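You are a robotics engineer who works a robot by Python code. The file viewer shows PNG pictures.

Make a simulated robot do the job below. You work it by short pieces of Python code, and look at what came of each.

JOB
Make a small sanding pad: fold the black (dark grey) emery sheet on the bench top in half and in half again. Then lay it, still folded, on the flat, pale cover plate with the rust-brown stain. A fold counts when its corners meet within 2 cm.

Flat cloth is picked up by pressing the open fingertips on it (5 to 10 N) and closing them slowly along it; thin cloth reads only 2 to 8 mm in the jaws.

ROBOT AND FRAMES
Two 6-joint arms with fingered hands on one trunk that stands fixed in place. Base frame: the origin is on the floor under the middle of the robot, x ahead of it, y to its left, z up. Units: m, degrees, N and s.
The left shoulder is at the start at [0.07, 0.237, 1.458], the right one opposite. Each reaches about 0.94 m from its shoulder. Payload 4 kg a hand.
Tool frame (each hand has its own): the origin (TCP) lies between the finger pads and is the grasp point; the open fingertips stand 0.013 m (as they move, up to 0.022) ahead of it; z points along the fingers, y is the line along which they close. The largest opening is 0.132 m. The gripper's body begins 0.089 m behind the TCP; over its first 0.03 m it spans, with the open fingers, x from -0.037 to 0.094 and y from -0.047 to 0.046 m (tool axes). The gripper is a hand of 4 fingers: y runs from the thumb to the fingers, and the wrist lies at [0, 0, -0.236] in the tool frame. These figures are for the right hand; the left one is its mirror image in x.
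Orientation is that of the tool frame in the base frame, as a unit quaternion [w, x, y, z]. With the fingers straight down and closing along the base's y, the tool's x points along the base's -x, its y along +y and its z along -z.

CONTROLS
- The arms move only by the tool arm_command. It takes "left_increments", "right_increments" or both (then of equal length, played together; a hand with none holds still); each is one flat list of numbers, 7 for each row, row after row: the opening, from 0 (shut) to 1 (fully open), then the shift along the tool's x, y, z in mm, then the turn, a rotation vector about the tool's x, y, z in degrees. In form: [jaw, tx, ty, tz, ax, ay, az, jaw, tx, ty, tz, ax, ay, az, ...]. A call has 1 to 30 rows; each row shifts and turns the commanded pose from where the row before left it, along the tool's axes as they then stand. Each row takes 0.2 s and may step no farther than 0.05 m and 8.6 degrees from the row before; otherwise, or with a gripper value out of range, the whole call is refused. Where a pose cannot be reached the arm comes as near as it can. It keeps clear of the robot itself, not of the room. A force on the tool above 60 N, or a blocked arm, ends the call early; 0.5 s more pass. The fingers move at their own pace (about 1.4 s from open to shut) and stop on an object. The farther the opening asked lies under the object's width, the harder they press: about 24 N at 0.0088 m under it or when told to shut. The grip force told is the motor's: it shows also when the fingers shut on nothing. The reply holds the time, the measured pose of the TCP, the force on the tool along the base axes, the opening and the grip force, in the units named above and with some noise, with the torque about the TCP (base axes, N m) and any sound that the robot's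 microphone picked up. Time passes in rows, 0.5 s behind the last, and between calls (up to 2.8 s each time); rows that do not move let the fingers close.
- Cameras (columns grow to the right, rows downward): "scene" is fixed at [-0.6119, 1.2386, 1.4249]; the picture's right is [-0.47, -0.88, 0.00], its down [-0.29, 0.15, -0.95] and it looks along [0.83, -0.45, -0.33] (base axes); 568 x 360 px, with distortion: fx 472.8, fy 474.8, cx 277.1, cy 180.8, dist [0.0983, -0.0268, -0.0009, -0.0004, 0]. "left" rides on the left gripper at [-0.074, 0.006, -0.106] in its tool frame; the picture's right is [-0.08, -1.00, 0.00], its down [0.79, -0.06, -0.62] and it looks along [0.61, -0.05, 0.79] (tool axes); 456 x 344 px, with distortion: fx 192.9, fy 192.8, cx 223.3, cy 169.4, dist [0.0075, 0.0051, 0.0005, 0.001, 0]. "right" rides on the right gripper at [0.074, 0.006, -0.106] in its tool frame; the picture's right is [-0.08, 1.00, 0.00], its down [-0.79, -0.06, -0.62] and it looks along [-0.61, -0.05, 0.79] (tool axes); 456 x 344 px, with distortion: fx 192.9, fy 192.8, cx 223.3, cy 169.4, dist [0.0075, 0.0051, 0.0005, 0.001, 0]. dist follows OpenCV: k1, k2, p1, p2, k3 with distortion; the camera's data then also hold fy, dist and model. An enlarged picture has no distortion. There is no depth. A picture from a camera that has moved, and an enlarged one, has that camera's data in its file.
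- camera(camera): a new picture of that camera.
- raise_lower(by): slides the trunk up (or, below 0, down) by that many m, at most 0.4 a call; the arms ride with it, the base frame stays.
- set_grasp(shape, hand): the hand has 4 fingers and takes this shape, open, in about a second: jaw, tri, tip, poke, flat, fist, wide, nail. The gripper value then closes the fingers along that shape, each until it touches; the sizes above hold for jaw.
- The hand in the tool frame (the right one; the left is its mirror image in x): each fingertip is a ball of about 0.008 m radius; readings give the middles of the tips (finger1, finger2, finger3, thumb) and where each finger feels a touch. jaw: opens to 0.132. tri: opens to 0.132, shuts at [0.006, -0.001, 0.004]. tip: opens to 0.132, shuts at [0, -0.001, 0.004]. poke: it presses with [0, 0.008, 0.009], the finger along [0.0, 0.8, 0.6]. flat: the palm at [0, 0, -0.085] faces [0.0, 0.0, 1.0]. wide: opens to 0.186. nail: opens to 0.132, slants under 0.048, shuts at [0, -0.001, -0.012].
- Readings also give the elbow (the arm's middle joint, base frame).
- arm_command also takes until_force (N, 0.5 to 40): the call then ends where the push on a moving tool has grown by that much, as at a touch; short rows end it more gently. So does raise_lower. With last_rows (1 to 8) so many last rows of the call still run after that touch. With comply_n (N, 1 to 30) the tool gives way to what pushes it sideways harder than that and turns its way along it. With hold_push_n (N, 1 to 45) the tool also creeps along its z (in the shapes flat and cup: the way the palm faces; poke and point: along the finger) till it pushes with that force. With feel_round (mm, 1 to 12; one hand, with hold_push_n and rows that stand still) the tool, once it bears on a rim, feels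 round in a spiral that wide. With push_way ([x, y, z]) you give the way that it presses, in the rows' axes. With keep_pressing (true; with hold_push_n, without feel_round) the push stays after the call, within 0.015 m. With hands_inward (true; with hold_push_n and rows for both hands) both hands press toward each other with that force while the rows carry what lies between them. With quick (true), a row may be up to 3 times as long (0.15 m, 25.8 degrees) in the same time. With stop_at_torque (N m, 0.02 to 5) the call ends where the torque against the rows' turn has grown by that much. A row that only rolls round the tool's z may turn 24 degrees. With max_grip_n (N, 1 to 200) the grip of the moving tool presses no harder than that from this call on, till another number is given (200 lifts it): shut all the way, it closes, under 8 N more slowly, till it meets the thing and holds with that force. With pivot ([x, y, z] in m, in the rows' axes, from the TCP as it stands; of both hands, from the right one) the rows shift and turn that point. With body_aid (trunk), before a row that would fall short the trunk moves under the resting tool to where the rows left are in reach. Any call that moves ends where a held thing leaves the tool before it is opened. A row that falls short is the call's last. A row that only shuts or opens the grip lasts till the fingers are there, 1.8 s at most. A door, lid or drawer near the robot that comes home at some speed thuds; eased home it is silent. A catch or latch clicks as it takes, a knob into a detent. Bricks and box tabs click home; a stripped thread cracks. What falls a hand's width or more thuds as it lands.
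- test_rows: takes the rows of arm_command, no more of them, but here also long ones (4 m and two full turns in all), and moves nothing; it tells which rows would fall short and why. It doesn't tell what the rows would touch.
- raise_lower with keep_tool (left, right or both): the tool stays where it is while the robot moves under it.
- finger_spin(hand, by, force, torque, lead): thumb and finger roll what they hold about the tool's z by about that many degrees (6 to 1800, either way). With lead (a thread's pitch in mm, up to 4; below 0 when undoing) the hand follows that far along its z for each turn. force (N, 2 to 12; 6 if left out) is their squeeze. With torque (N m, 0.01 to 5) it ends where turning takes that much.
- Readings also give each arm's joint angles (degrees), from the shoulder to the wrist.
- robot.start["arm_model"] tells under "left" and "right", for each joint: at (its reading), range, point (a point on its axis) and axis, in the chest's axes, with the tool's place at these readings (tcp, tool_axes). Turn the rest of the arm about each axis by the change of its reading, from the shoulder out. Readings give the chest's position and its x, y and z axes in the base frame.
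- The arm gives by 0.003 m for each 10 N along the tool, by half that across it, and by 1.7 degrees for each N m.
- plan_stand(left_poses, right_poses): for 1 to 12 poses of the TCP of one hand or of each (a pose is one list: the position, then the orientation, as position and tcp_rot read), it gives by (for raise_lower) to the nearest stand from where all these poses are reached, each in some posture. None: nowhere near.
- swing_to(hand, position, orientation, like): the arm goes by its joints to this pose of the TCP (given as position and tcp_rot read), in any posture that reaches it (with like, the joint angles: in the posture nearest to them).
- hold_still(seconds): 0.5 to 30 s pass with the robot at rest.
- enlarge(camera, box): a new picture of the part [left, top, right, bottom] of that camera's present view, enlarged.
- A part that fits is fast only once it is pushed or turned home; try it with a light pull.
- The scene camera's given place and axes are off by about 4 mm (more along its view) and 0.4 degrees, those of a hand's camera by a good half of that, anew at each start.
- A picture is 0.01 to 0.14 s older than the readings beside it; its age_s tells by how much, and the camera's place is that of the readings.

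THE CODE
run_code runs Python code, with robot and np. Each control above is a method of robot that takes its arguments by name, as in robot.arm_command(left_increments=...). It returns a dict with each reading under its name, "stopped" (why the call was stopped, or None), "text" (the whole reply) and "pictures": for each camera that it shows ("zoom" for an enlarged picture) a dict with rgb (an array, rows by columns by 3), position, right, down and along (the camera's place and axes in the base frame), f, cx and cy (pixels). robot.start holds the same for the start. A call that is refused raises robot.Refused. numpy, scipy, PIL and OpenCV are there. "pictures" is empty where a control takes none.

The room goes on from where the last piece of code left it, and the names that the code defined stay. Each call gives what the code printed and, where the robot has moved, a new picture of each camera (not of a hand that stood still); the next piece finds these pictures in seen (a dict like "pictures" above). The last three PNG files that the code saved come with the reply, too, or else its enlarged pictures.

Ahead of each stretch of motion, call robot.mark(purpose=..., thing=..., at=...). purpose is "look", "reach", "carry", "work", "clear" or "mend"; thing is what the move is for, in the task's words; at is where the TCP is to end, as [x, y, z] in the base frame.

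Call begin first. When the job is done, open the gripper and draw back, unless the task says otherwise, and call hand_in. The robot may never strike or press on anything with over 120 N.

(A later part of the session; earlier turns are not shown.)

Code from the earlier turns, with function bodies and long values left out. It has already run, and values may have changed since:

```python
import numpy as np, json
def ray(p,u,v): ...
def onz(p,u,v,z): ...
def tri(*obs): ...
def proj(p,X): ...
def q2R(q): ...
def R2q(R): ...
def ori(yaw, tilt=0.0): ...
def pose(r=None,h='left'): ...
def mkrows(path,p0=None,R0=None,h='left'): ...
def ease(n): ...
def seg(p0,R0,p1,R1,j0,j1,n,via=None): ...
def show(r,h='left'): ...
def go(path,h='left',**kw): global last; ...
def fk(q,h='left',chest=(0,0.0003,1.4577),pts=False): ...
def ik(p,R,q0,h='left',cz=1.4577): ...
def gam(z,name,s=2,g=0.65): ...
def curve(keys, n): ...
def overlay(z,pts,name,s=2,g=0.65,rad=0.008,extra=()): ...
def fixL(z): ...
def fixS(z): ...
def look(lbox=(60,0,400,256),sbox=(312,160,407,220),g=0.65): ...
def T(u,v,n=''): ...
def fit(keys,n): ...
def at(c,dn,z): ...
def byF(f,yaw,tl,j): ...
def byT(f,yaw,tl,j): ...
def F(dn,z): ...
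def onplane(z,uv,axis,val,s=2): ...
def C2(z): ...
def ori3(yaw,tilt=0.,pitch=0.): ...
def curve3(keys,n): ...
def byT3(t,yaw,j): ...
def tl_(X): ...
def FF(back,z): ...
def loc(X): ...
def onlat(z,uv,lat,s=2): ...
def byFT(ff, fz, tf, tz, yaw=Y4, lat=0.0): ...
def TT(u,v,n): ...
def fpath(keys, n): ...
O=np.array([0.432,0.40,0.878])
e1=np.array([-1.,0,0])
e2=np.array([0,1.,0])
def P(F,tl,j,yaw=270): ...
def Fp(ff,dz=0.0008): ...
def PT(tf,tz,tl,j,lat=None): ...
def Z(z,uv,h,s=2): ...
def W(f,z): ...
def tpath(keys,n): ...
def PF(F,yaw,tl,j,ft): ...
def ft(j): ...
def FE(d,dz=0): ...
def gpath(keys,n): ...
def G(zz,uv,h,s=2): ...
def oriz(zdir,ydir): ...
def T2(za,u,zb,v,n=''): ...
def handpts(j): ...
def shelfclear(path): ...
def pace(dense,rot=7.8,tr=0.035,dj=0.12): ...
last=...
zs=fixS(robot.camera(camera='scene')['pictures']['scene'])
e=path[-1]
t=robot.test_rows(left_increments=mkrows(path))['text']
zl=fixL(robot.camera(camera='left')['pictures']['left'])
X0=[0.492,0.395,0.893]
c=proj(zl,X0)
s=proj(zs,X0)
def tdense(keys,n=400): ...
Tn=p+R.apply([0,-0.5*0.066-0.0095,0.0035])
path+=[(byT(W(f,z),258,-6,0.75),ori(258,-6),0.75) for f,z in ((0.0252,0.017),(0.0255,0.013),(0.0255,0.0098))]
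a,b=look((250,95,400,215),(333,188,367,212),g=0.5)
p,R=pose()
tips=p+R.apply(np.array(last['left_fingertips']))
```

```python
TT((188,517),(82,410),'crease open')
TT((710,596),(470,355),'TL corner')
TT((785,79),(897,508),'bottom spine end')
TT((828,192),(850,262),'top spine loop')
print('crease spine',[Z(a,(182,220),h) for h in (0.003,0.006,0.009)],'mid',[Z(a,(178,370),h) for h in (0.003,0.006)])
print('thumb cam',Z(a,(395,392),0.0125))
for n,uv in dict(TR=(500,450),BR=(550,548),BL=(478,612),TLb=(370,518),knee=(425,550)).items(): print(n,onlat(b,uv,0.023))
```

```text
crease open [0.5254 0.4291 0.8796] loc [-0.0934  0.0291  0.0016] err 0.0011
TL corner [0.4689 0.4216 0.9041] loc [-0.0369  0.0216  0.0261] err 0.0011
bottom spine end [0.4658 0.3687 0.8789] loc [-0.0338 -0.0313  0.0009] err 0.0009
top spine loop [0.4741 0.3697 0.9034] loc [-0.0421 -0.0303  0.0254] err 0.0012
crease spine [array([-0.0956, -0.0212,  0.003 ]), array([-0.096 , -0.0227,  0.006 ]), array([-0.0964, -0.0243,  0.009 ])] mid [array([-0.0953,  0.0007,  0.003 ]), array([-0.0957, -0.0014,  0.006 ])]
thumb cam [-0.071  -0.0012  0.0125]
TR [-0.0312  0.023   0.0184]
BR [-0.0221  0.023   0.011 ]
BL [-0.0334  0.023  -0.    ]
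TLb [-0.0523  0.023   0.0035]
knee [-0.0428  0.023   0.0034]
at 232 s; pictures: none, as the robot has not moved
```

```python
p,R=pose();Tn=p+R.apply([0,-0.75*0.066-0.0095,0.0035]);print(loc(Tn))
Tn=Tn+np.array([0,0,-0.0008])
sched=[(0.67,-6.5,258),(0.56,-7,260),(0.45,-8,263),(0.34,-10,267),(0.24,-12.5,271),(0.15,-15,274),(0.07,-18,276),(0.0,-19,277),(0.0,-19,277),(0.0,-19,277),(0.0,-19,277)]
path=[(byT(Tn,yw,tl,j),ori(yw,tl),j) for j,tl,yw in sched]
robot.mark(purpose='mend',thing='emery sheet (fingers onto its body)',at=[float(x) for x in path[-1][0]])
r=go(path)
a,b=look((165,95,305,205),(331,188,365,212),g=0.5)
p,R=pose();tips=p+R.apply(np.array(last['left_fingertips']));print([loc(t) for t in tips])
```

```text
[-0.0695  0.0015  0.0128]
t 234.9 stopped None pos [0.5089 0.4007 0.8966] F [-2.4, -0.6, 7.2] T [0.0, 0.06, -0.03] open 0.0003 grip 3.2
 z axis [ 0.3291  0.035  -0.9437] y axis [0.9369 0.113  0.3309] joints [-2.2, 26.1, 0.0, 95.5, 23.3, -73.7, 9.5]
 tips tool [[-0.0231, -0.0003, 0.0057], [0.0009, 0.0061, 0.0087], [0.0231, 0.0009, 0.0066], [0.0006, -0.0058, 0.0043]]
 tips base [[0.5132, 0.3779, 0.8912], [0.5174, 0.4026, 0.8904], [0.5092, 0.424, 0.8906], [0.5048, 0.4008, 0.8906]]
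  left_mean force [-1.34, 0.06, 6.16]
  right_mean force [-0.23, -0.08, -0.04]
[array([-0.0812, -0.0221,  0.0132]), array([-0.0854,  0.0026,  0.0124]), array([-0.0772,  0.024 ,  0.0126]), array([-0.0728,  0.0008,  0.0126])]
at 235 s; pictures: scene, left, a.png, b.png
```

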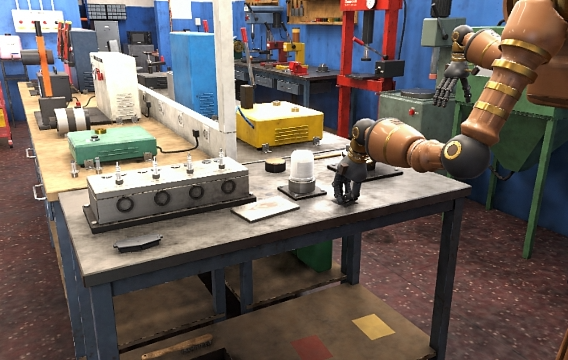

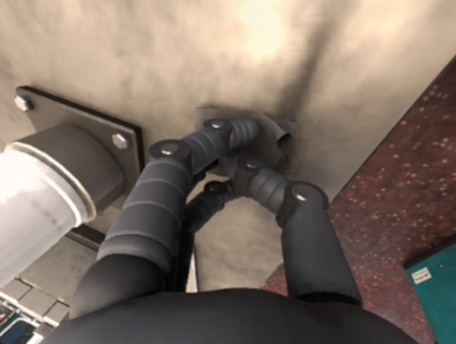

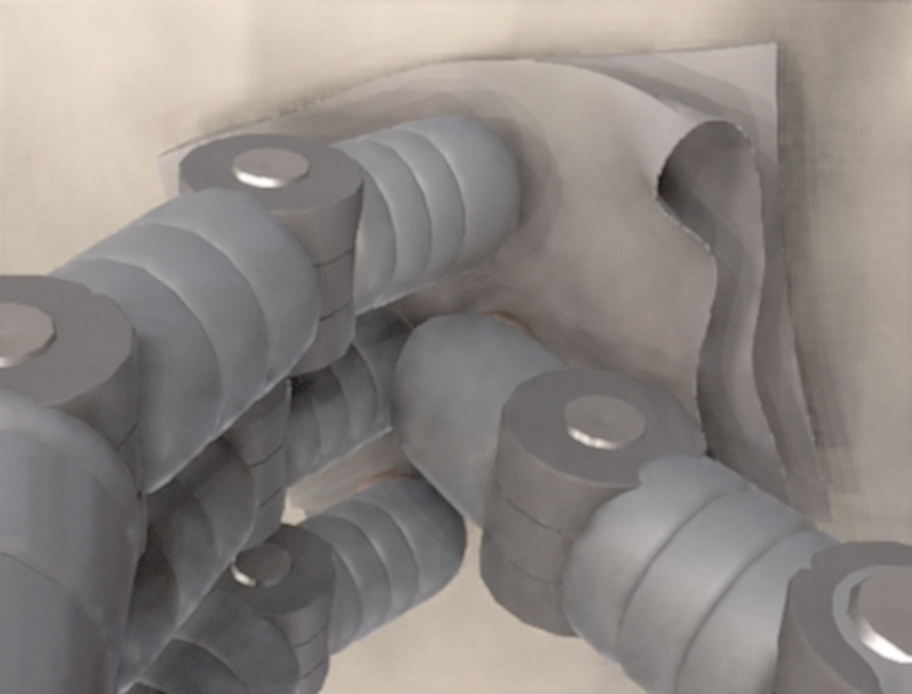

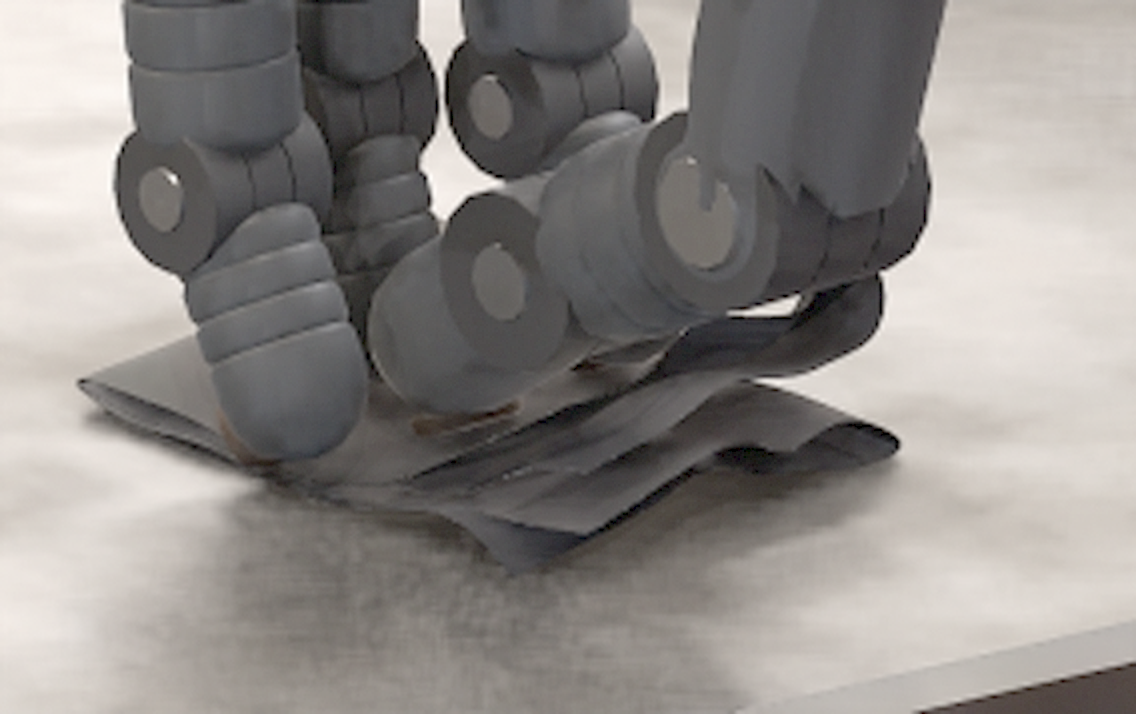

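```python
co=TT((290,507),(79,384),'crease open')
be=TT((776,43),(901,446),'bottom spine end')
br=TT((831,521),(588,536),'BR corner')
cs=Z(a,(160,155),0.004);print('crease spine',cs,'spine mid',Z(a,(450,62),0.003))
co=loc(co)[:2];be=loc(be)[:2];br=loc(br)[:2];cs=cs[:2]
C=(co+cs)/2;E=(be+br)/2;u=(E-C)/np.linalg.norm(E-C);w=np.array([-u[1],u[0]]);print(C,E,np.degrees(np.arctan2(u[1],u[0])),np.linalg.norm(E-C),'crease dir',np.degrees(np.arctan2(*(co-cs))))
for n,q in dict(co=co,cs=cs,be=be,br=br).items(): print(n,((q-C)@u).round(4),((q-C)@w).round(4))
for t in tips: q=loc(t)[:2];print(((q-C)@u).round(4),((q-C)@w).round(4))
```

```text
crease open [0.5287 0.4348 0.882 ] loc [-0.0967  0.0348  0.004 ] err 0.0014
bottom spine end [0.49   0.3594 0.8758] loc [-0.058  -0.0406 -0.0022] err 0.0009
BR corner [0.4679 0.41   0.8811] loc [-0.0359  0.01    0.0031] err 0.0045
crease spine [-0.1183 -0.0103  0.004 ] spine mid [-0.088  -0.0305  0.003 ]
[-0.1075  0.0122] [-0.047  -0.0153] -24.46533912111796 0.06652296595913323 crease dir 25.591424142432338
co 0.0005 0.025
cs -0.0005 -0.025
be 0.0669 -0.0276
br 0.0661 0.0276
0.0382 -0.0204
0.0241 0.0004
0.0227 0.0232
0.0363 0.0039
at 235 s; pictures: none, as the robot has not moved
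```

```python
p,R=pose()
fw=np.array([0,0.002,0.007]);Fw=p+R.apply(fw);print(loc(Fw))
Fa=Fw.copy();Fa[2]=0.878+0.0112
path=[PF(Fw+(Fa-Fw)*s,277,-19.3+21*s,0.0,fw) for s in (0.25,0.55,0.85,1.0)]
Fe=np.array([0.429+0.030,0.398,Fa[2]])
js=(0.05,0.09,0.13,0.17,0.205,0.205,0.205,0.205,0.205)
for i,(s,j) in enumerate(zip(ease(9),js)):
    path.append(PF(Fa+(Fe-Fa)*s,277-24.5*s,2+5*min(1,(i+1)/4),j,ft(j) if i else (fw+ft(j))/2))
m=np.array(mkrows(path)).reshape(-1,7);print(np.linalg.norm(m[:,4:],axis=1).max())
robot.mark(purpose='mend',thing='emery sheet (pinned, ends to the bench edge)',at=[float(x) for x in path[-1][0]])
r=go(path,max_grip_n=3)
a,b=look((160,85,300,205),(340,194,374,218),g=0.5)
p,R=pose();tips=p+R.apply(np.array(last['left_fingertips']));print([loc(t) for t in tips])
```

```text
[-0.0811  0.0012  0.0127]
6.3
t 238.4 stopped None pos [0.4423 0.4042 0.8965] F [1.7, 0.5, 6.6] T [-0.03, -0.15, 0.02] open 0.0306 grip 3.3
 z axis [-0.1163  0.0335 -0.9926] y axis [ 0.9474 -0.2964 -0.121 ] joints [4.5, 24.4, 0.0, 90.3, 22.5, -101.4, -17.6]
 tips tool [[-0.0231, 0.0229, 0.0045], [0.0002, 0.0249, 0.0044], [0.0232, 0.0212, 0.0043], [-0.0001, -0.0207, 0.0035]]
 tips base [[0.4566, 0.3755, 0.8893], [0.4654, 0.3972, 0.8891], [0.4688, 0.4202, 0.8896], [0.4223, 0.4104, 0.8955]]
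[array([-0.0246, -0.0245,  0.0113]), array([-0.0334, -0.0028,  0.0111]), array([-0.0368,  0.0202,  0.0116]), array([0.0097, 0.0104, 0.0175])]
at 238 s; pictures: scene, left, a.png, b.png
```

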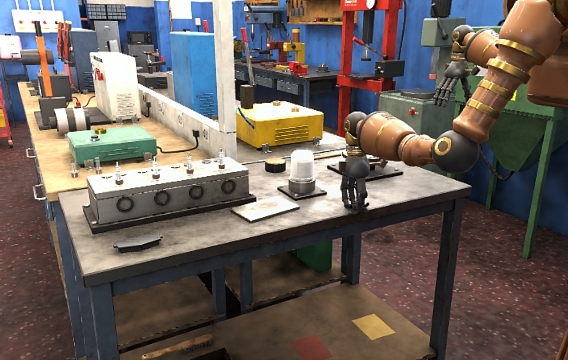

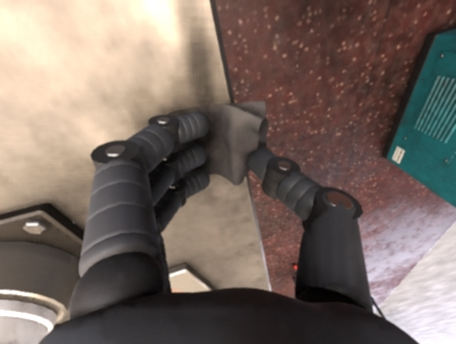

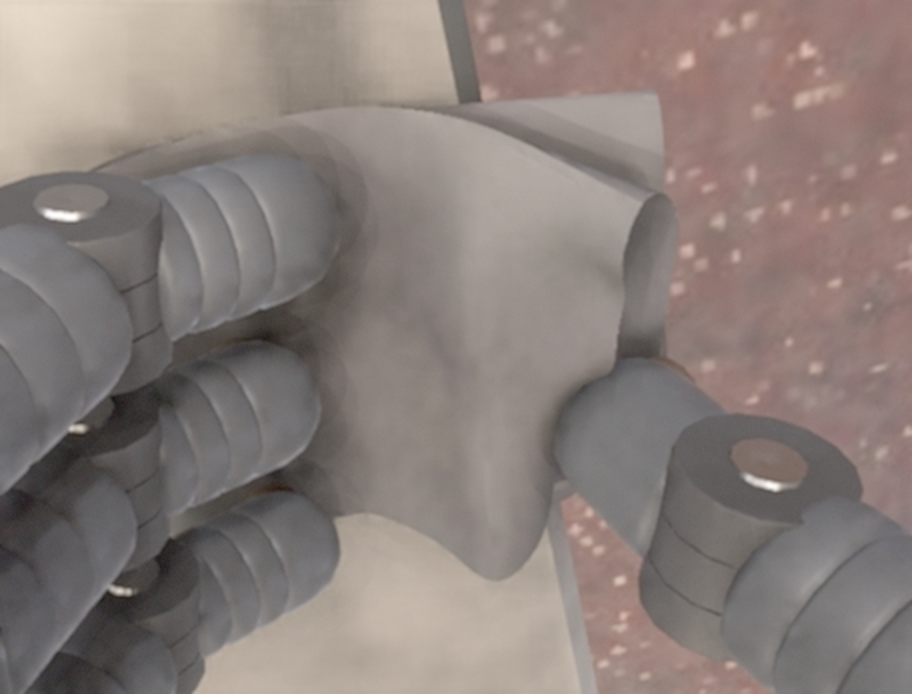

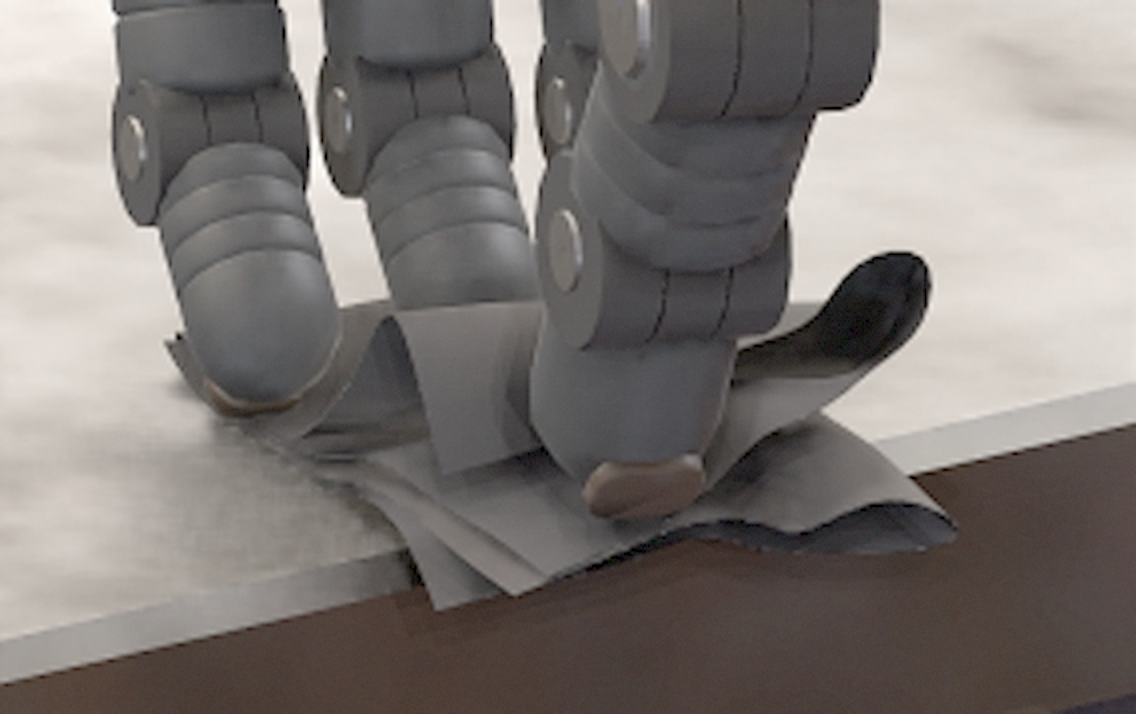

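```python
p,R=pose();Fg=p+R.apply(ft(0.205));print(loc(Fg))
path=[PF(Fg,252.5,tl,j,ft(j)) for tl,j in ((8,0.26),(12,0.31),(16,0.31),(18.5,0.31),(18.5,0.31))]
print(robot.test_rows(left_increments=mkrows(path))['text'])
robot.mark(purpose='mend',thing='emery sheet (free the rucked top layer)',at=[float(x) for x in path[-1][0]])
r=go(path)
a,b=look((160,85,300,205),(340,194,374,218),g=0.5)
p,R=pose();tips=p+R.apply(np.array(last['left_fingertips']));print([loc(t) for t in tips])
```

```text
[-0.0288 -0.0016  0.0119]
every row is in reach
left fingertips at the last pose, as now bent (base frame): [[0.449, 0.379, 0.888], [0.457, 0.401, 0.888], [0.461, 0.423, 0.889], [0.416, 0.413, 0.904]]
t 239.9 stopped None pos [0.4369 0.4069 0.9031] F [-0.6, 0.9, 8.1] T [-0.1, -0.11, -0.01] open 0.0417 grip 0.1
 z axis [-0.2953  0.0999 -0.9502] y axis [ 0.905  -0.2896 -0.3117] joints [11.0, 19.9, 0.0, 83.1, 12.7, -111.5, -21.7]
 tips tool [[-0.023, 0.0271, 0.0048], [0.0002, 0.0289, 0.0049], [0.0228, 0.0291, 0.0058], [0.0, -0.0307, 0.0041]]
 tips base [[0.453, 0.3776, 0.89], [0.4617, 0.3992, 0.8894], [0.4685, 0.4208, 0.8886], [0.4079, 0.4162, 0.9088]]
[array([-0.021 , -0.0224,  0.012 ]), array([-0.0297, -0.0008,  0.0114]), array([-0.0365,  0.0208,  0.0106]), array([0.0241, 0.0162, 0.0308])]
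at 240 s; pictures: scene, left, a.png, b.png
```

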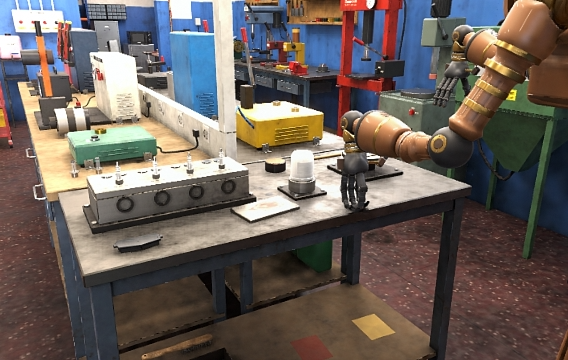

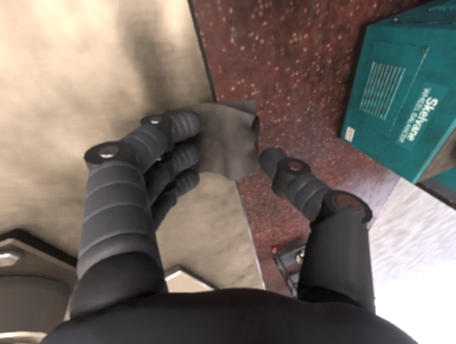

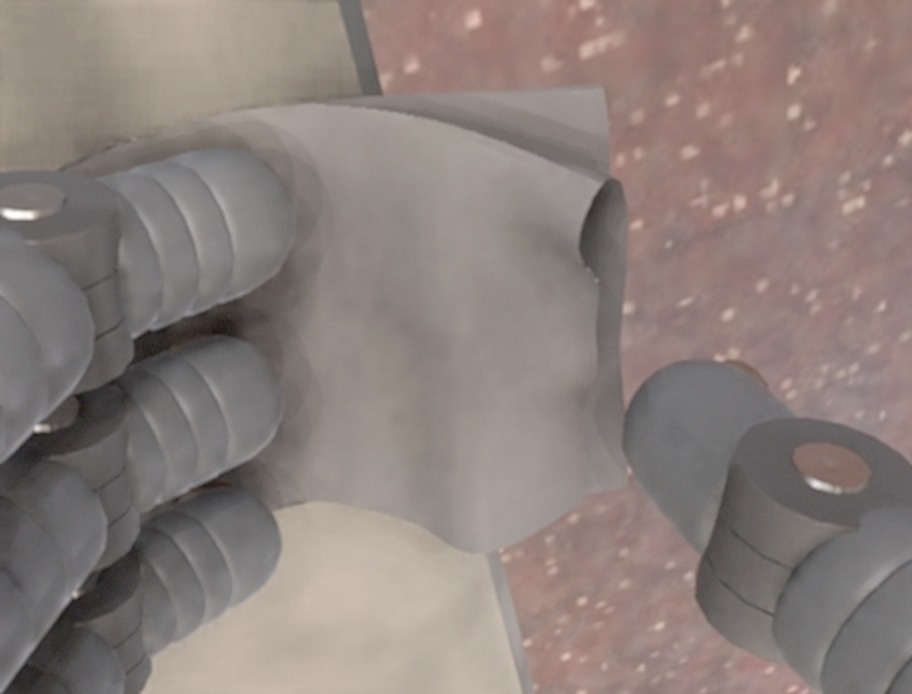

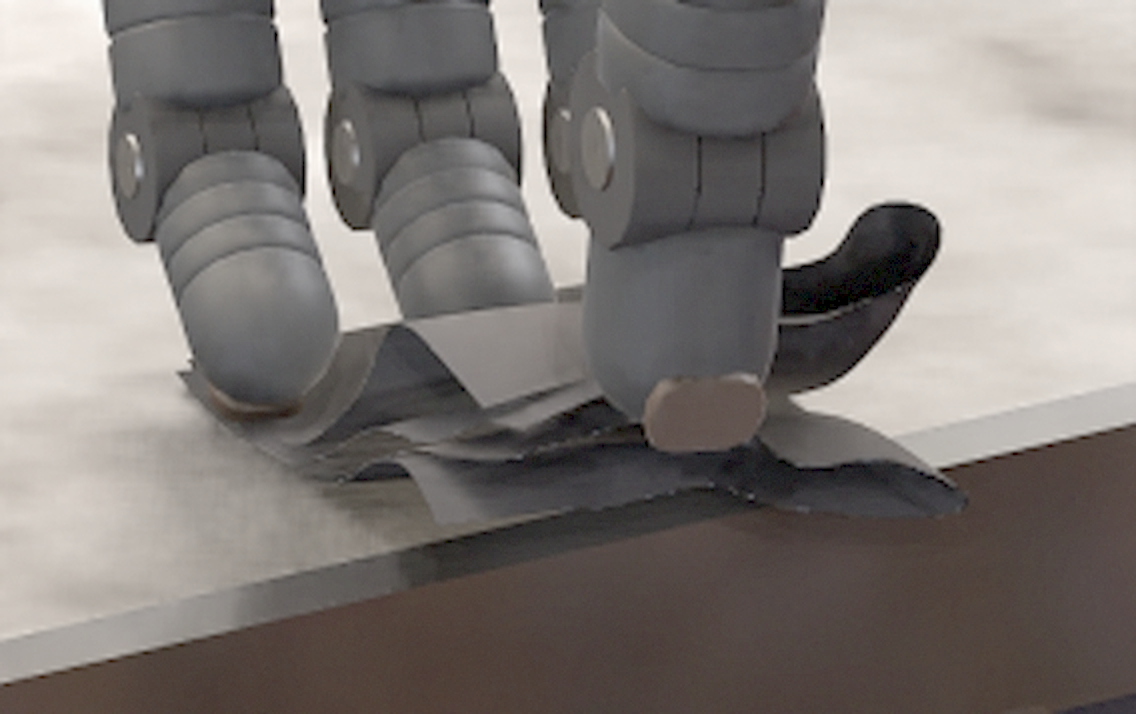

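```python
TT((585,493),(482,407),'TL corner')
TT((626,487),(522,458),'BR/TR corner')
TT((485,552),(405,322),'TL arch')
TT((603,88),(966,505),'bottom spine end')
TT((612,180),(938,240),'top spine loop')
for n,uv in dict(TL=(482,407),TR=(510,432),BR=(522,458),BL=(440,522),cr=(178,373),val=(310,455),BLk=(385,462)).items(): print(n,onlat(b,uv,0.021),onlat(b,uv,0.024))
print('spine side',[onlat(a,uv,-0.032) for uv in ((100,150),(200,120),(300,105),(400,112),(500,140),(600,178))])
print('top rim mid',[Z(a,(596,370),h) for h in (0.015,0.02,0.025)])
z=fixS(robot.enlarge(camera='scene',box=[345,202,361,213])['pictures']['zoom']);gam(z,'c.png',g=0.4)
```

```text
TL corner [0.4211 0.4297 0.8975] loc [0.0109 0.0297 0.0195] err 0.0012
BR/TR corner [0.4138 0.4318 0.8959] loc [0.0182 0.0318 0.0179] err 0.0002
TL arch [0.4365 0.4285 0.9011] loc [-0.0045  0.0285  0.0231] err 0.0006
bottom spine end [0.4061 0.3817 0.8837] loc [ 0.0259 -0.0183  0.0057] err 0.0002
top spine loop [0.4163 0.3787 0.9079] loc [ 0.0157 -0.0213  0.0299] err 0.0004
TL [-0.002   0.021   0.0138] [0.0019 0.024  0.0158]
TR [0.0027 0.021  0.0128] [0.0065 0.024  0.0148]
BR [0.0049 0.021  0.0108] [0.0087 0.024  0.0128]
BL [-0.0076  0.021  -0.0007] [-0.0038  0.024   0.0013]
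cr [-0.0523  0.021  -0.0006] [-0.0483  0.024   0.0014]
val [-0.0295  0.021  -0.0014] [-0.0255  0.024   0.0006]
BLk [-0.0171  0.021   0.0024] [-0.0132  0.024   0.0044]
spine side [array([-0.0291, -0.032 ,  0.0074]), array([-0.0186, -0.032 ,  0.0088]), array([-0.009 , -0.032 ,  0.0136]), array([-0.0013, -0.032 ,  0.0226]), array([ 0.0042, -0.032 ,  0.0344]), array([ 0.0083, -0.032 ,  0.0459])]
top rim mid [array([0.0171, 0.0129, 0.015 ]), array([0.0153, 0.0086, 0.02  ]), array([0.0134, 0.0043, 0.025 ])]
at 240 s; pictures: c.png
```

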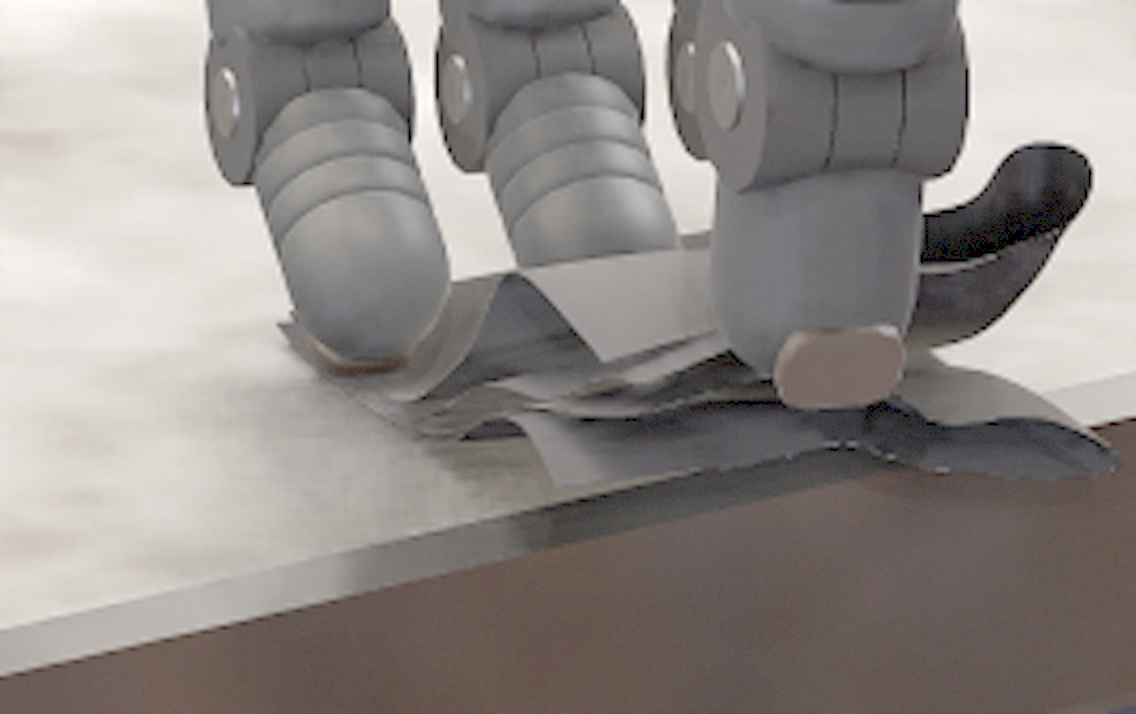

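```python
p,R=pose();Fg=p+R.apply(ft(0.31));print(loc(Fg))
Fe=np.array([0.462,0.46,Fg[2]+0.0003])
for tl in (25,26,27,28): print(tl,ik(*PF(Fe,261,tl,0.17,ft(0.17))[:2],[15,25,0,70,20,-110,-10]))
path=[PF(Fg+(Fe-Fg)*s,252.3+8.7*s,18.2+7.8*s,0.31,ft(0.31)) for s in ease(6)]
path+=[PF(Fe,261,26,j,ft(j)) for j in (0.27,0.23,0.19,0.19,0.19)]
t=robot.test_rows(left_increments=mkrows(path))['text'];print(t)
if t.startswith('every'):
    robot.mark(purpose='mend',thing='emery sheet (thumb over the top layer)',at=[float(x) for x in path[-1][0]])
    r=go(path,max_grip_n=6)
    s=proj(zs,[0.435,0.46,0.895])
    a,b=look((160,85,300,205),(int(s[0]-17),int(s[1]-12),int(s[0]+17),int(s[1]+12)),g=0.5)
    p,R=pose();tips=p+R.apply(np.array(last['left_fingertips']));print([loc(t) for t in tips])
```

```text
[-0.0281 -0.0005  0.0127]
25 (array([  20.2848,   23.3781,    0.    ,   65.3807,   13.5924, -111.1791,
        -19.914 ]), np.float64(2.777606919029571e-13))
26 (array([  21.1023,   23.001 ,    0.    ,   64.0979,   12.6476, -111.6302,
        -20.3146]), np.float64(3.815874888436493e-13))
27 (array([  21.9282,   22.6301,    0.    ,   62.7768,   11.7006, -112.045 ,
        -20.7093]), np.float64(3.4852364945652063e-13))
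28 (array([  22.7638,   22.2652,    0.    ,   61.415 ,   10.7518, -112.4226,
        -21.0971]), np.float64(4.893027267302555e-13))
every row is in reach
left fingertips at the last pose, as now bent (base frame): [[0.464, 0.437, 0.883], [0.469, 0.459, 0.882], [0.473, 0.482, 0.882], [0.418, 0.467, 0.91]]
t 242.6 stopped None pos [0.4472 0.4621 0.9004] F [0.1, 0.7, 2.2] T [0.01, -0.04, 0.02] open 0.0228 grip 1.7
 z axis [-0.4419  0.07   -0.8943] y axis [ 0.8837 -0.1371 -0.4474] joints [21.2, 23.0, 0.0, 64.1, 12.5, -112.3, -20.2]
 tips tool [[-0.023, 0.0185, 0.004], [-0.0002, 0.0167, 0.0043], [0.0231, 0.0175, 0.0042], [-0.0001, -0.0181, 0.0019]]
 tips base [[0.4582, 0.4371, 0.8885], [0.46, 0.4599, 0.8891], [0.4644, 0.4828, 0.8888], [0.4303, 0.4646, 0.9068]]
  left_mean force [0.38, -0.44, 3.88]
  right_mean force [-0.08, -0.21, -0.05]
[array([-0.0262,  0.0371,  0.0105]), array([-0.028 ,  0.0599,  0.0111]), array([-0.0324,  0.0828,  0.0108]), array([0.0017, 0.0646, 0.0288])]
at 243 s; pictures: scene, left, a.png, b.png
```

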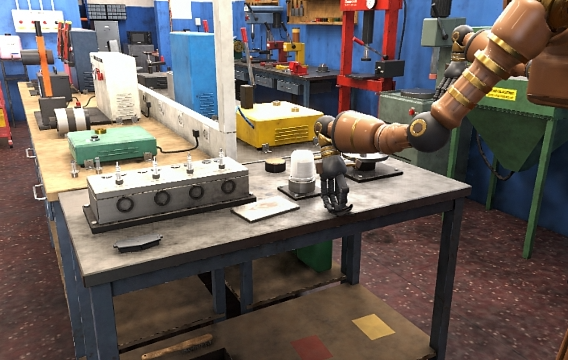

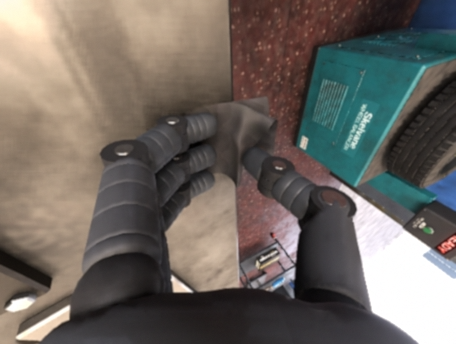

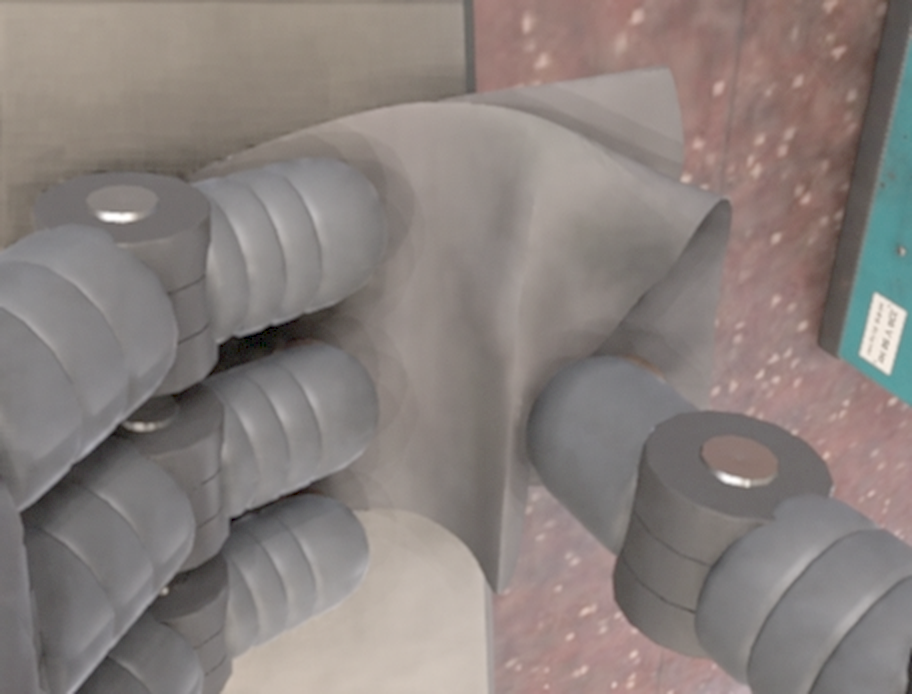

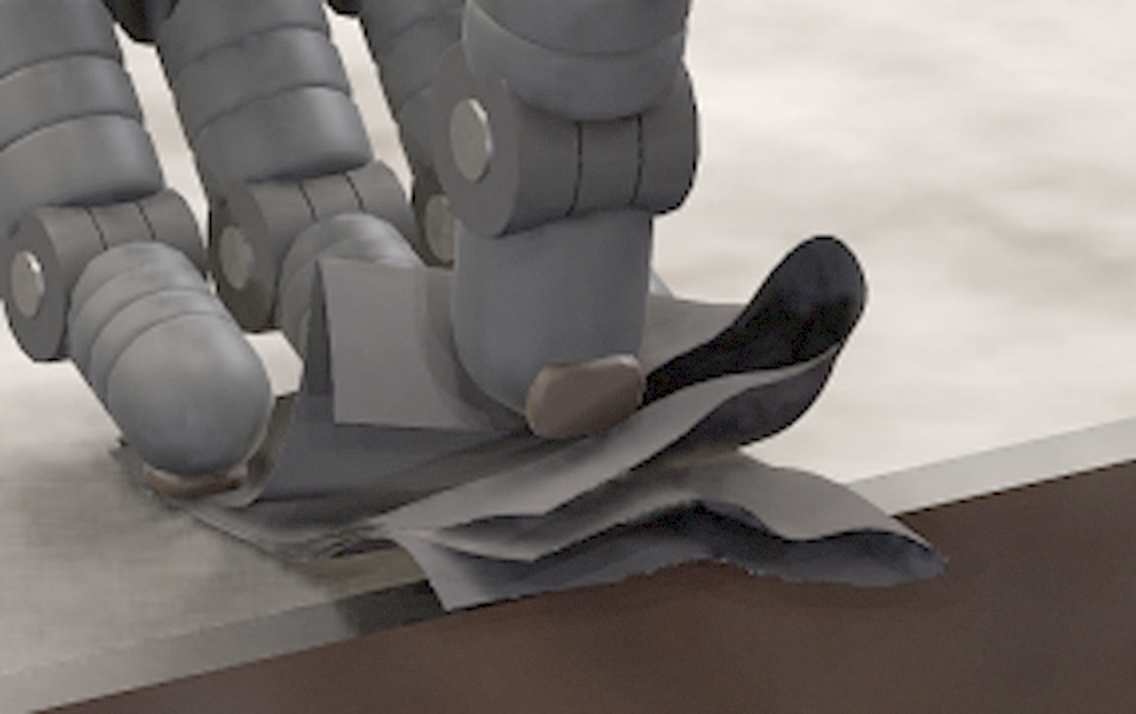

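```python
p,R=pose();Fg=p+R.apply(ft(0.19));print(loc(Fg))
Fg[2]-=0.0006
Fe=np.array([0.502,0.46,Fg[2]])
path=[PF(Fg,261,26,0.26,ft(0.26))]+[PF(Fg+(Fe-Fg)*s,261,26-8*s,0.32,ft(0.32)) for s in ease(5)]
path+=[PF(Fe+np.array([dx,0,dz]),261,tl,j,ft(j)) for dx,dz,tl,j in ((0.001,0.005,17,0.32),(0.003,0.018,13,0.32),(0.003,0.034,8,0.32),(0.001,0.044,4,0.22),(0,0.046,2,0.11),(0,0.046,2,0.11))]
t=robot.test_rows(left_increments=mkrows(path))['text'];print(t)
robot.mark(purpose='mend',thing='emery sheet (let go to flatten the pleat from above)',at=[float(x) for x in path[-1][0]])
r=go(path,max_grip_n=6)
zl=fixL(robot.camera(camera='left')['pictures']['left']);X0=[0.487,0.46,0.89];c=proj(zl,X0);s=proj(zs,X0)
a,b=look((int(c[0]-60),int(c[1]-48),int(c[0]+60),int(c[1]+48)),(int(s[0]-17),int(s[1]-13),int(s[0]+17),int(s[1]+11)),g=0.5)
p,R=pose();tips=p+R.apply(np.array(last['left_fingertips']));print([loc(t) for t in tips])
```

```text
[-0.0302  0.0598  0.0101]
every row is in reach
left fingertips at the last pose, as now bent (base frame): [[0.5, 0.437, 0.933], [0.504, 0.46, 0.932], [0.507, 0.483, 0.933], [0.469, 0.466, 0.935]]
t 245.6 stopped None pos [0.4881 0.4623 0.9383] F [-0.5, 0.1, 0.1] T [-0.01, 0.0, 0.01] open 0.0164 grip 0.0
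 z axis [-0.0354  0.0013 -0.9994] y axis [ 0.9875 -0.1538 -0.0352] joints [10.3, 32.7, 0.0, 85.2, 32.1, -98.4, -11.5]
 tips tool [[-0.0226, 0.0166, 0.0057], [0.0001, 0.0156, 0.0052], [0.0221, 0.0163, 0.0047], [0.0005, -0.0164, 0.0026]]
 tips base [[0.5008, 0.4374, 0.9321], [0.5033, 0.46, 0.9326], [0.5074, 0.4816, 0.9329], [0.4719, 0.4653, 0.9363]]
[array([-0.0688,  0.0374,  0.0541]), array([-0.0713,  0.06  ,  0.0546]), array([-0.0754,  0.0816,  0.0549]), array([-0.0399,  0.0653,  0.0583])]
at 246 s; pictures: scene, left, a.png, b.png
```

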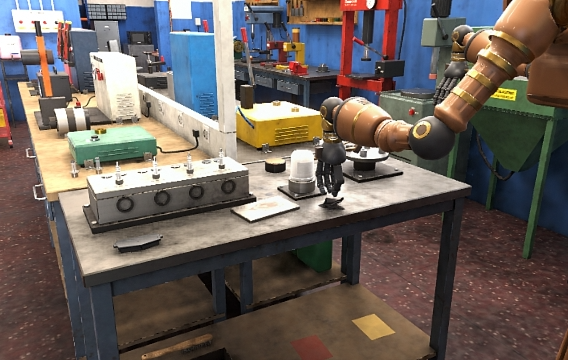

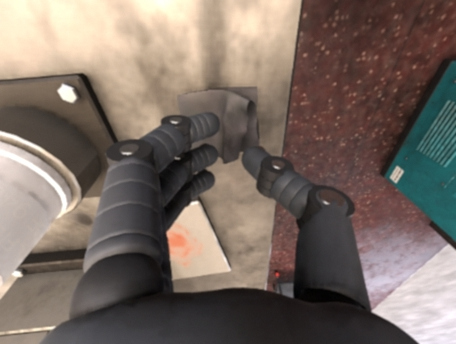

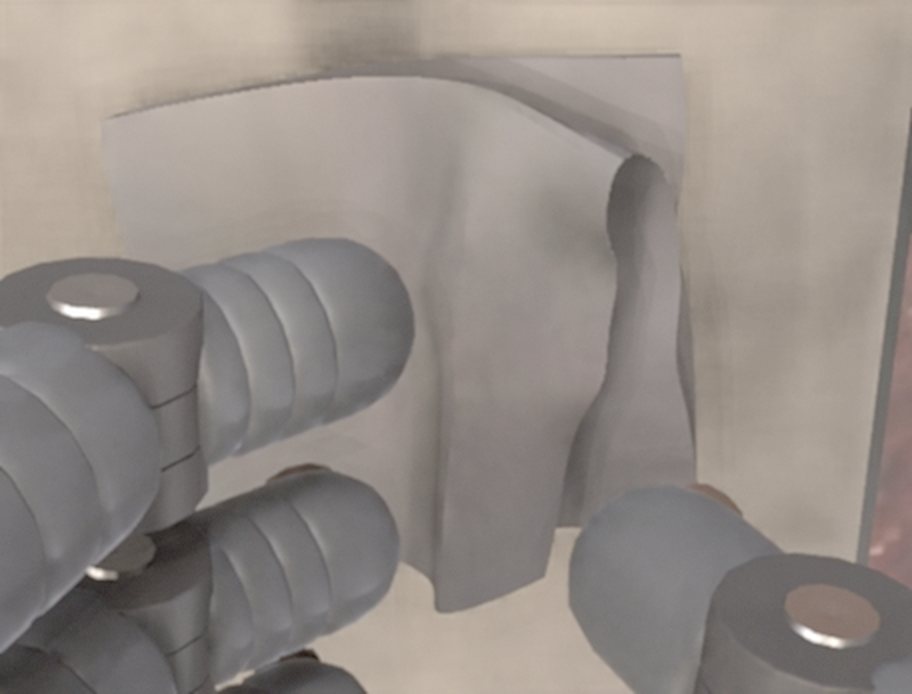

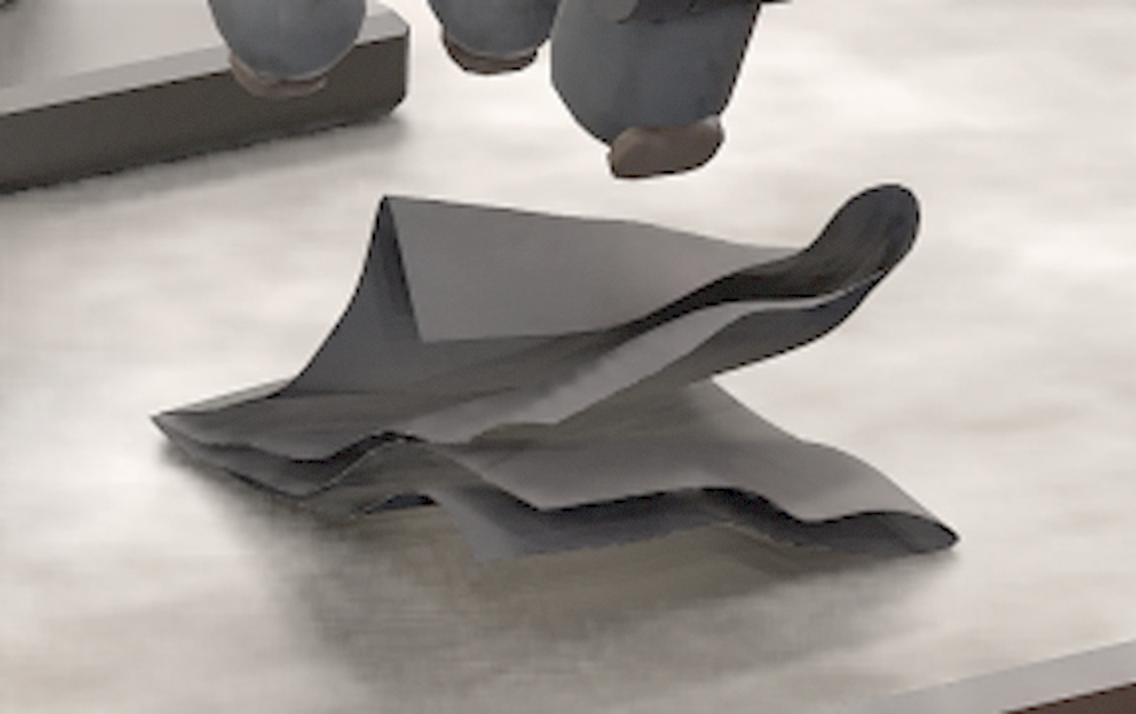

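```python
TT((438,611),(386,196),'TL peak open')
TT((545,575),(420,341),'TL corner')
TT((680,55),(958,540),'bottom spine end')
TT((635,155),(905,195),'top spine loop')
print('crease spine',[Z(a,(104,120),h) for h in (0.003,0.006)],'spine mid',Z(a,(400,60),0.002))
print('crease open',[onlat(b,(152,419),l) for l in (0.078,0.081,0.084)])
for n,uv in dict(TR=(555,424),TR2=(495,428),BR=(543,510),BL=(482,563),TLv=(290,383),knee=(395,433)).items(): print(n,[onlat(b,uv,l).tolist() for l in (0.083,0.086)])
# ridge: intersect the left view's ridge pixels with the scene's silhouette
from scipy.optimize import minimize_scalar
sil=np.array([(386,196),(500,207),(640,222),(740,243),(800,249)],float)
for uv in ((443,500),(447,400),(450,300),(460,200)):
    o,d=ray(a,(uv[0]+.5)/2-.5,(uv[1]+.5)/2-.5)
    f=lambda t:(lambda q:abs(np.interp(q[0],sil[:,0],sil[:,1])-q[1]))(2*(proj(b,o+t*d)+.5)-.5)
    t=minimize_scalar(f,bounds=(0.1,0.22),method='bounded').x;print('ridge',loc(o+t*d))
sil=np.array([(420,341),(600,330),(650,313),(720,277),(800,255)],float)
for uv in ((560,500),(590,410),(612,340)):
    o,d=ray(a,(uv[0]+.5)/2-.5,(uv[1]+.5)/2-.5)
    t=minimize_scalar(f,bounds=(0.1,0.22),method='bounded').x;print('rim',loc(o+t*d))
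```

```text
TL peak open [0.493  0.4815 0.9141] loc [-0.061   0.0815  0.0361] err 0.0011
TL corner [0.4799 0.4854 0.9036] loc [-0.0479  0.0854  0.0256] err 0.0013
bottom spine end [0.4604 0.4326 0.8794] loc [-0.0284  0.0326  0.0014] err 0.0009
top spine loop [0.471  0.4324 0.9129] loc [-0.039   0.0324  0.0349] err 0.0018
crease spine [array([-0.0929,  0.0326,  0.003 ]), array([-0.0922,  0.0317,  0.006 ])] spine mid [-0.0592  0.0294  0.002 ]
crease open [array([-0.1094,  0.078 , -0.0054]), array([-0.1049,  0.081 , -0.0032]), array([-0.1003,  0.084 , -0.001 ])]
TR [[-0.0296, 0.083, 0.0234], [-0.0253, 0.086, 0.0255]]
TR2 [[-0.0399, 0.083, 0.0193], [-0.0356, 0.086, 0.0214]]
BR [[-0.031, 0.083, 0.0137], [-0.0268, 0.086, 0.0158]]
BL [[-0.0412, 0.083, 0.0043], [-0.0369, 0.086, 0.0064]]
TLv [[-0.0765, 0.083, 0.0112], [-0.0721, 0.086, 0.0134]]
knee [[-0.0574, 0.083, 0.0126], [-0.053, 0.086, 0.0147]]
ridge [-0.0586  0.0674  0.0334]
ridge [-0.0572  0.0566  0.0308]
ridge [-0.0561  0.0467  0.0277]
ridge [-0.0542  0.0372  0.0252]
rim [-0.045   0.0735  0.0258]
rim [-0.0417  0.0609  0.028 ]
rim [-0.0396  0.0513  0.031 ]
at 246 s; pictures: none, as the robot has not moved
```

```python
LAT=0.060;JJ=0.2
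p,R=pose();Tn=p+R.apply([0,-0.11*0.066-0.0095,0.0035])
def L3(ff,z,lat=LAT): return O+e1*ff+e2*lat+np.array([0,0,z])
path=[(byT(L3(ff,z,lat),yw,tl,JJ),ori(yw,tl),JJ) for ff,z,lat,yw,tl in ((-0.044,0.058,0.063,264,0),(-0.049,0.056,0.061,268,-3),(-0.0525,0.052,0.06,270,-5),(-0.0535,0.047,0.06,270,-6),(-0.0535,0.043,0.06,270,-6),(-0.053,0.039,0.06,270,-6),(-0.0495,0.034,0.06,270,-6),(-0.046,0.028,0.06,270,-6),(-0.0435,0.022,0.06,270,-6),(-0.042,0.016,0.06,270,-6),(-0.0415,0.0125,0.06,270,-6),(-0.0415,0.0105,0.06,270,-6))]
robot.mark(purpose='mend',thing='emery sheet (press the pleat flat)',at=[float(x) for x in path[-1][0]])
r=go(path,max_grip_n=3)
s=proj(zs,[0.487,0.46,0.888])
a,b=look((150,85,310,205),(int(s[0]-17),int(s[1]-13),int(s[0]+17),int(s[1]+11)),g=0.5)
p,R=pose();tips=p+R.apply(np.array(last['left_fingertips']));print([loc(t) for t in tips])
```

```text
t 248.3 stopped None pos [0.4951 0.4596 0.8971] F [-0.3, 0.1, 7.1] T [0.0, 0.17, 0.03] open 0.0266 grip 0.1
 z axis [ 0.1045  0.0057 -0.9945] y axis [ 0.9945 -0.0003  0.1045] joints [5.5, 31.7, 0.0, 84.3, 31.6, -84.8, -3.0]
 tips tool [[-0.0232, 0.0214, 0.0047], [0.0001, 0.0207, 0.0048], [0.0234, 0.0214, 0.005], [0.0001, -0.0223, 0.0026]]
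 tips base [[0.5169, 0.4364, 0.8945], [0.5162, 0.4597, 0.8945], [0.5169, 0.483, 0.8945], [0.4732, 0.4597, 0.8922]]
[array([-0.0849,  0.0364,  0.0165]), array([-0.0842,  0.0597,  0.0165]), array([-0.0849,  0.083 ,  0.0165]), array([-0.0412,  0.0597,  0.0142])]
at 248 s; pictures: scene, left, a.png, b.png
```

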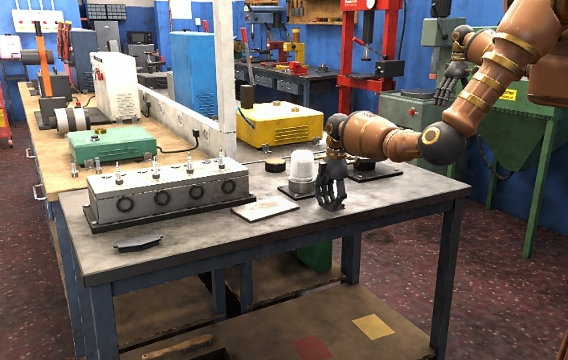

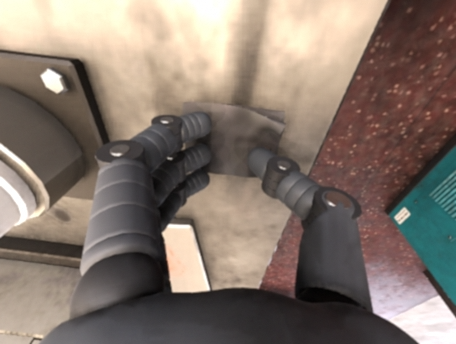

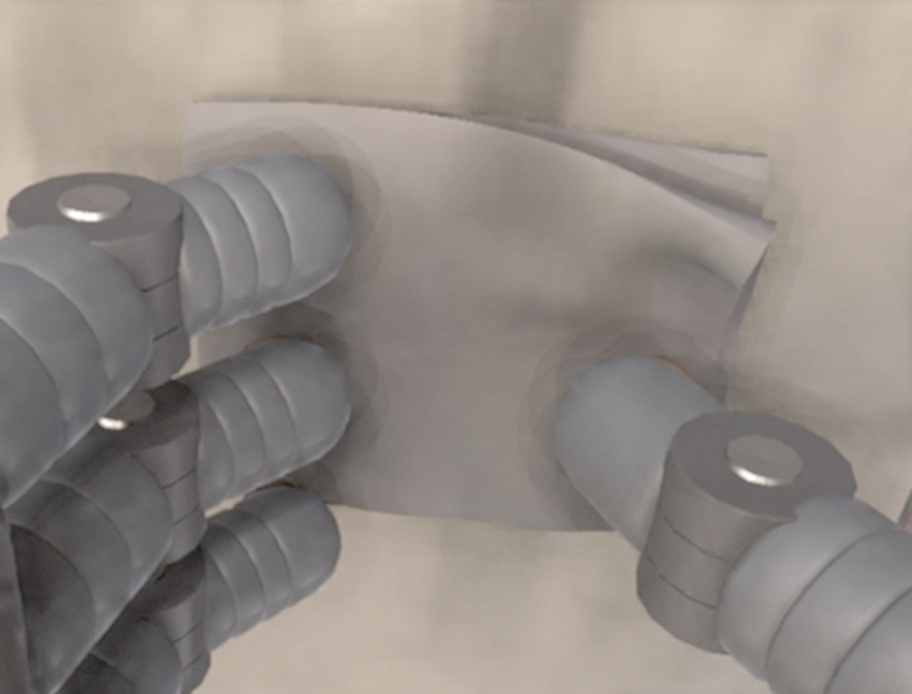

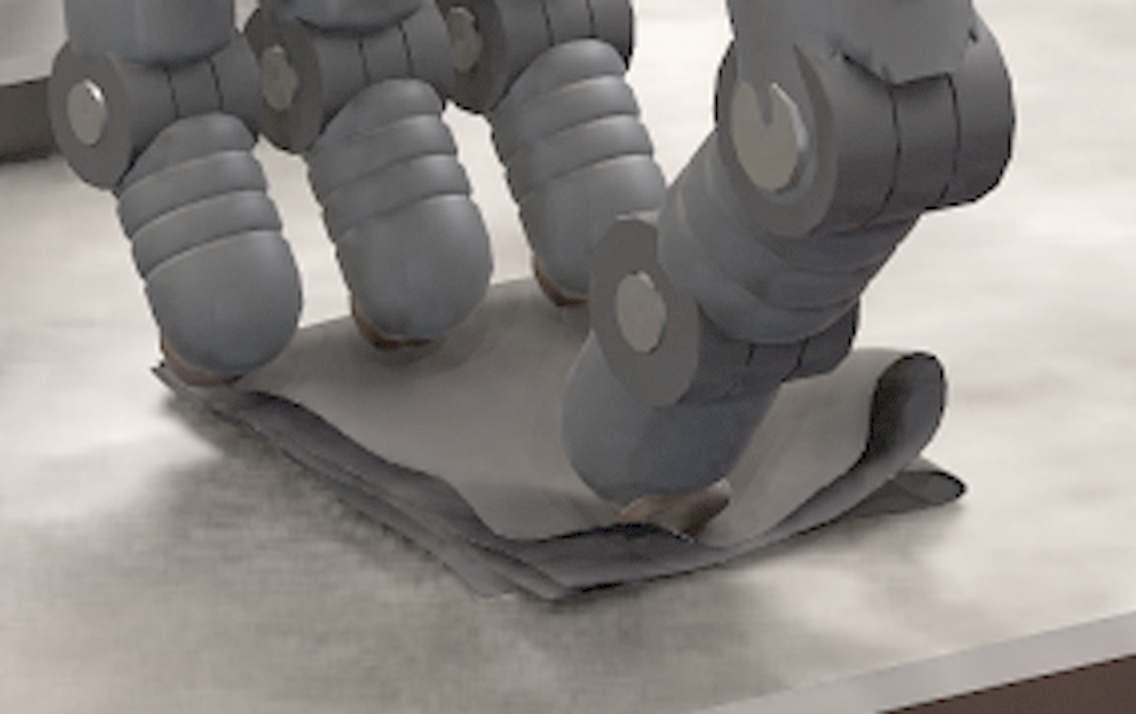

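```python
print('crease spine',[Z(a,(191,101),h) for h in (0.003,0.005)],'crease mid',[Z(a,(197,350),h) for h in (0.003,0.005)])
TT((768,155),(965,490),'bottom spine end')
TT((775,225),(940,375),'top spine loop')
print('open edge',Z(a,(345,507),0.005),Z(a,(600,531),0.004),'rim',Z(a,(727,380),0.005))
print('crease open',[onlat(b,(152,368),l) for l in (0.083,0.086)])
print('cam tips',Z(a,(272,238),0.0165),Z(a,(272,412),0.0165),Z(a,(262,560),0.0165),Z(a,(635,432),0.014))
```

```text
crease spine [array([-0.0973,  0.0293,  0.003 ]), array([-0.0967,  0.0285,  0.005 ])] crease mid [array([-0.0982,  0.0618,  0.003 ]), array([-0.0976,  0.0605,  0.005 ])]
bottom spine end [0.4652 0.429  0.8794] loc [-0.0332  0.029   0.0014] err 0.0004
top spine loop [0.4659 0.4318 0.8922] loc [-0.0339  0.0318  0.0142] err 0.0008
open edge [-0.0777  0.0834  0.005 ] [-0.042   0.0829  0.004 ] rim [-0.0312  0.0557  0.005 ]
crease open [array([-0.102 ,  0.083 ,  0.0007]), array([-0.0974,  0.086 ,  0.0029])]
cam tips [-0.0853  0.038   0.0165] [-0.0855  0.0606  0.0165] [-0.087   0.0847  0.0165] [-0.0424  0.0588  0.014 ]
at 248 s; pictures: none, as the robot has not moved
```

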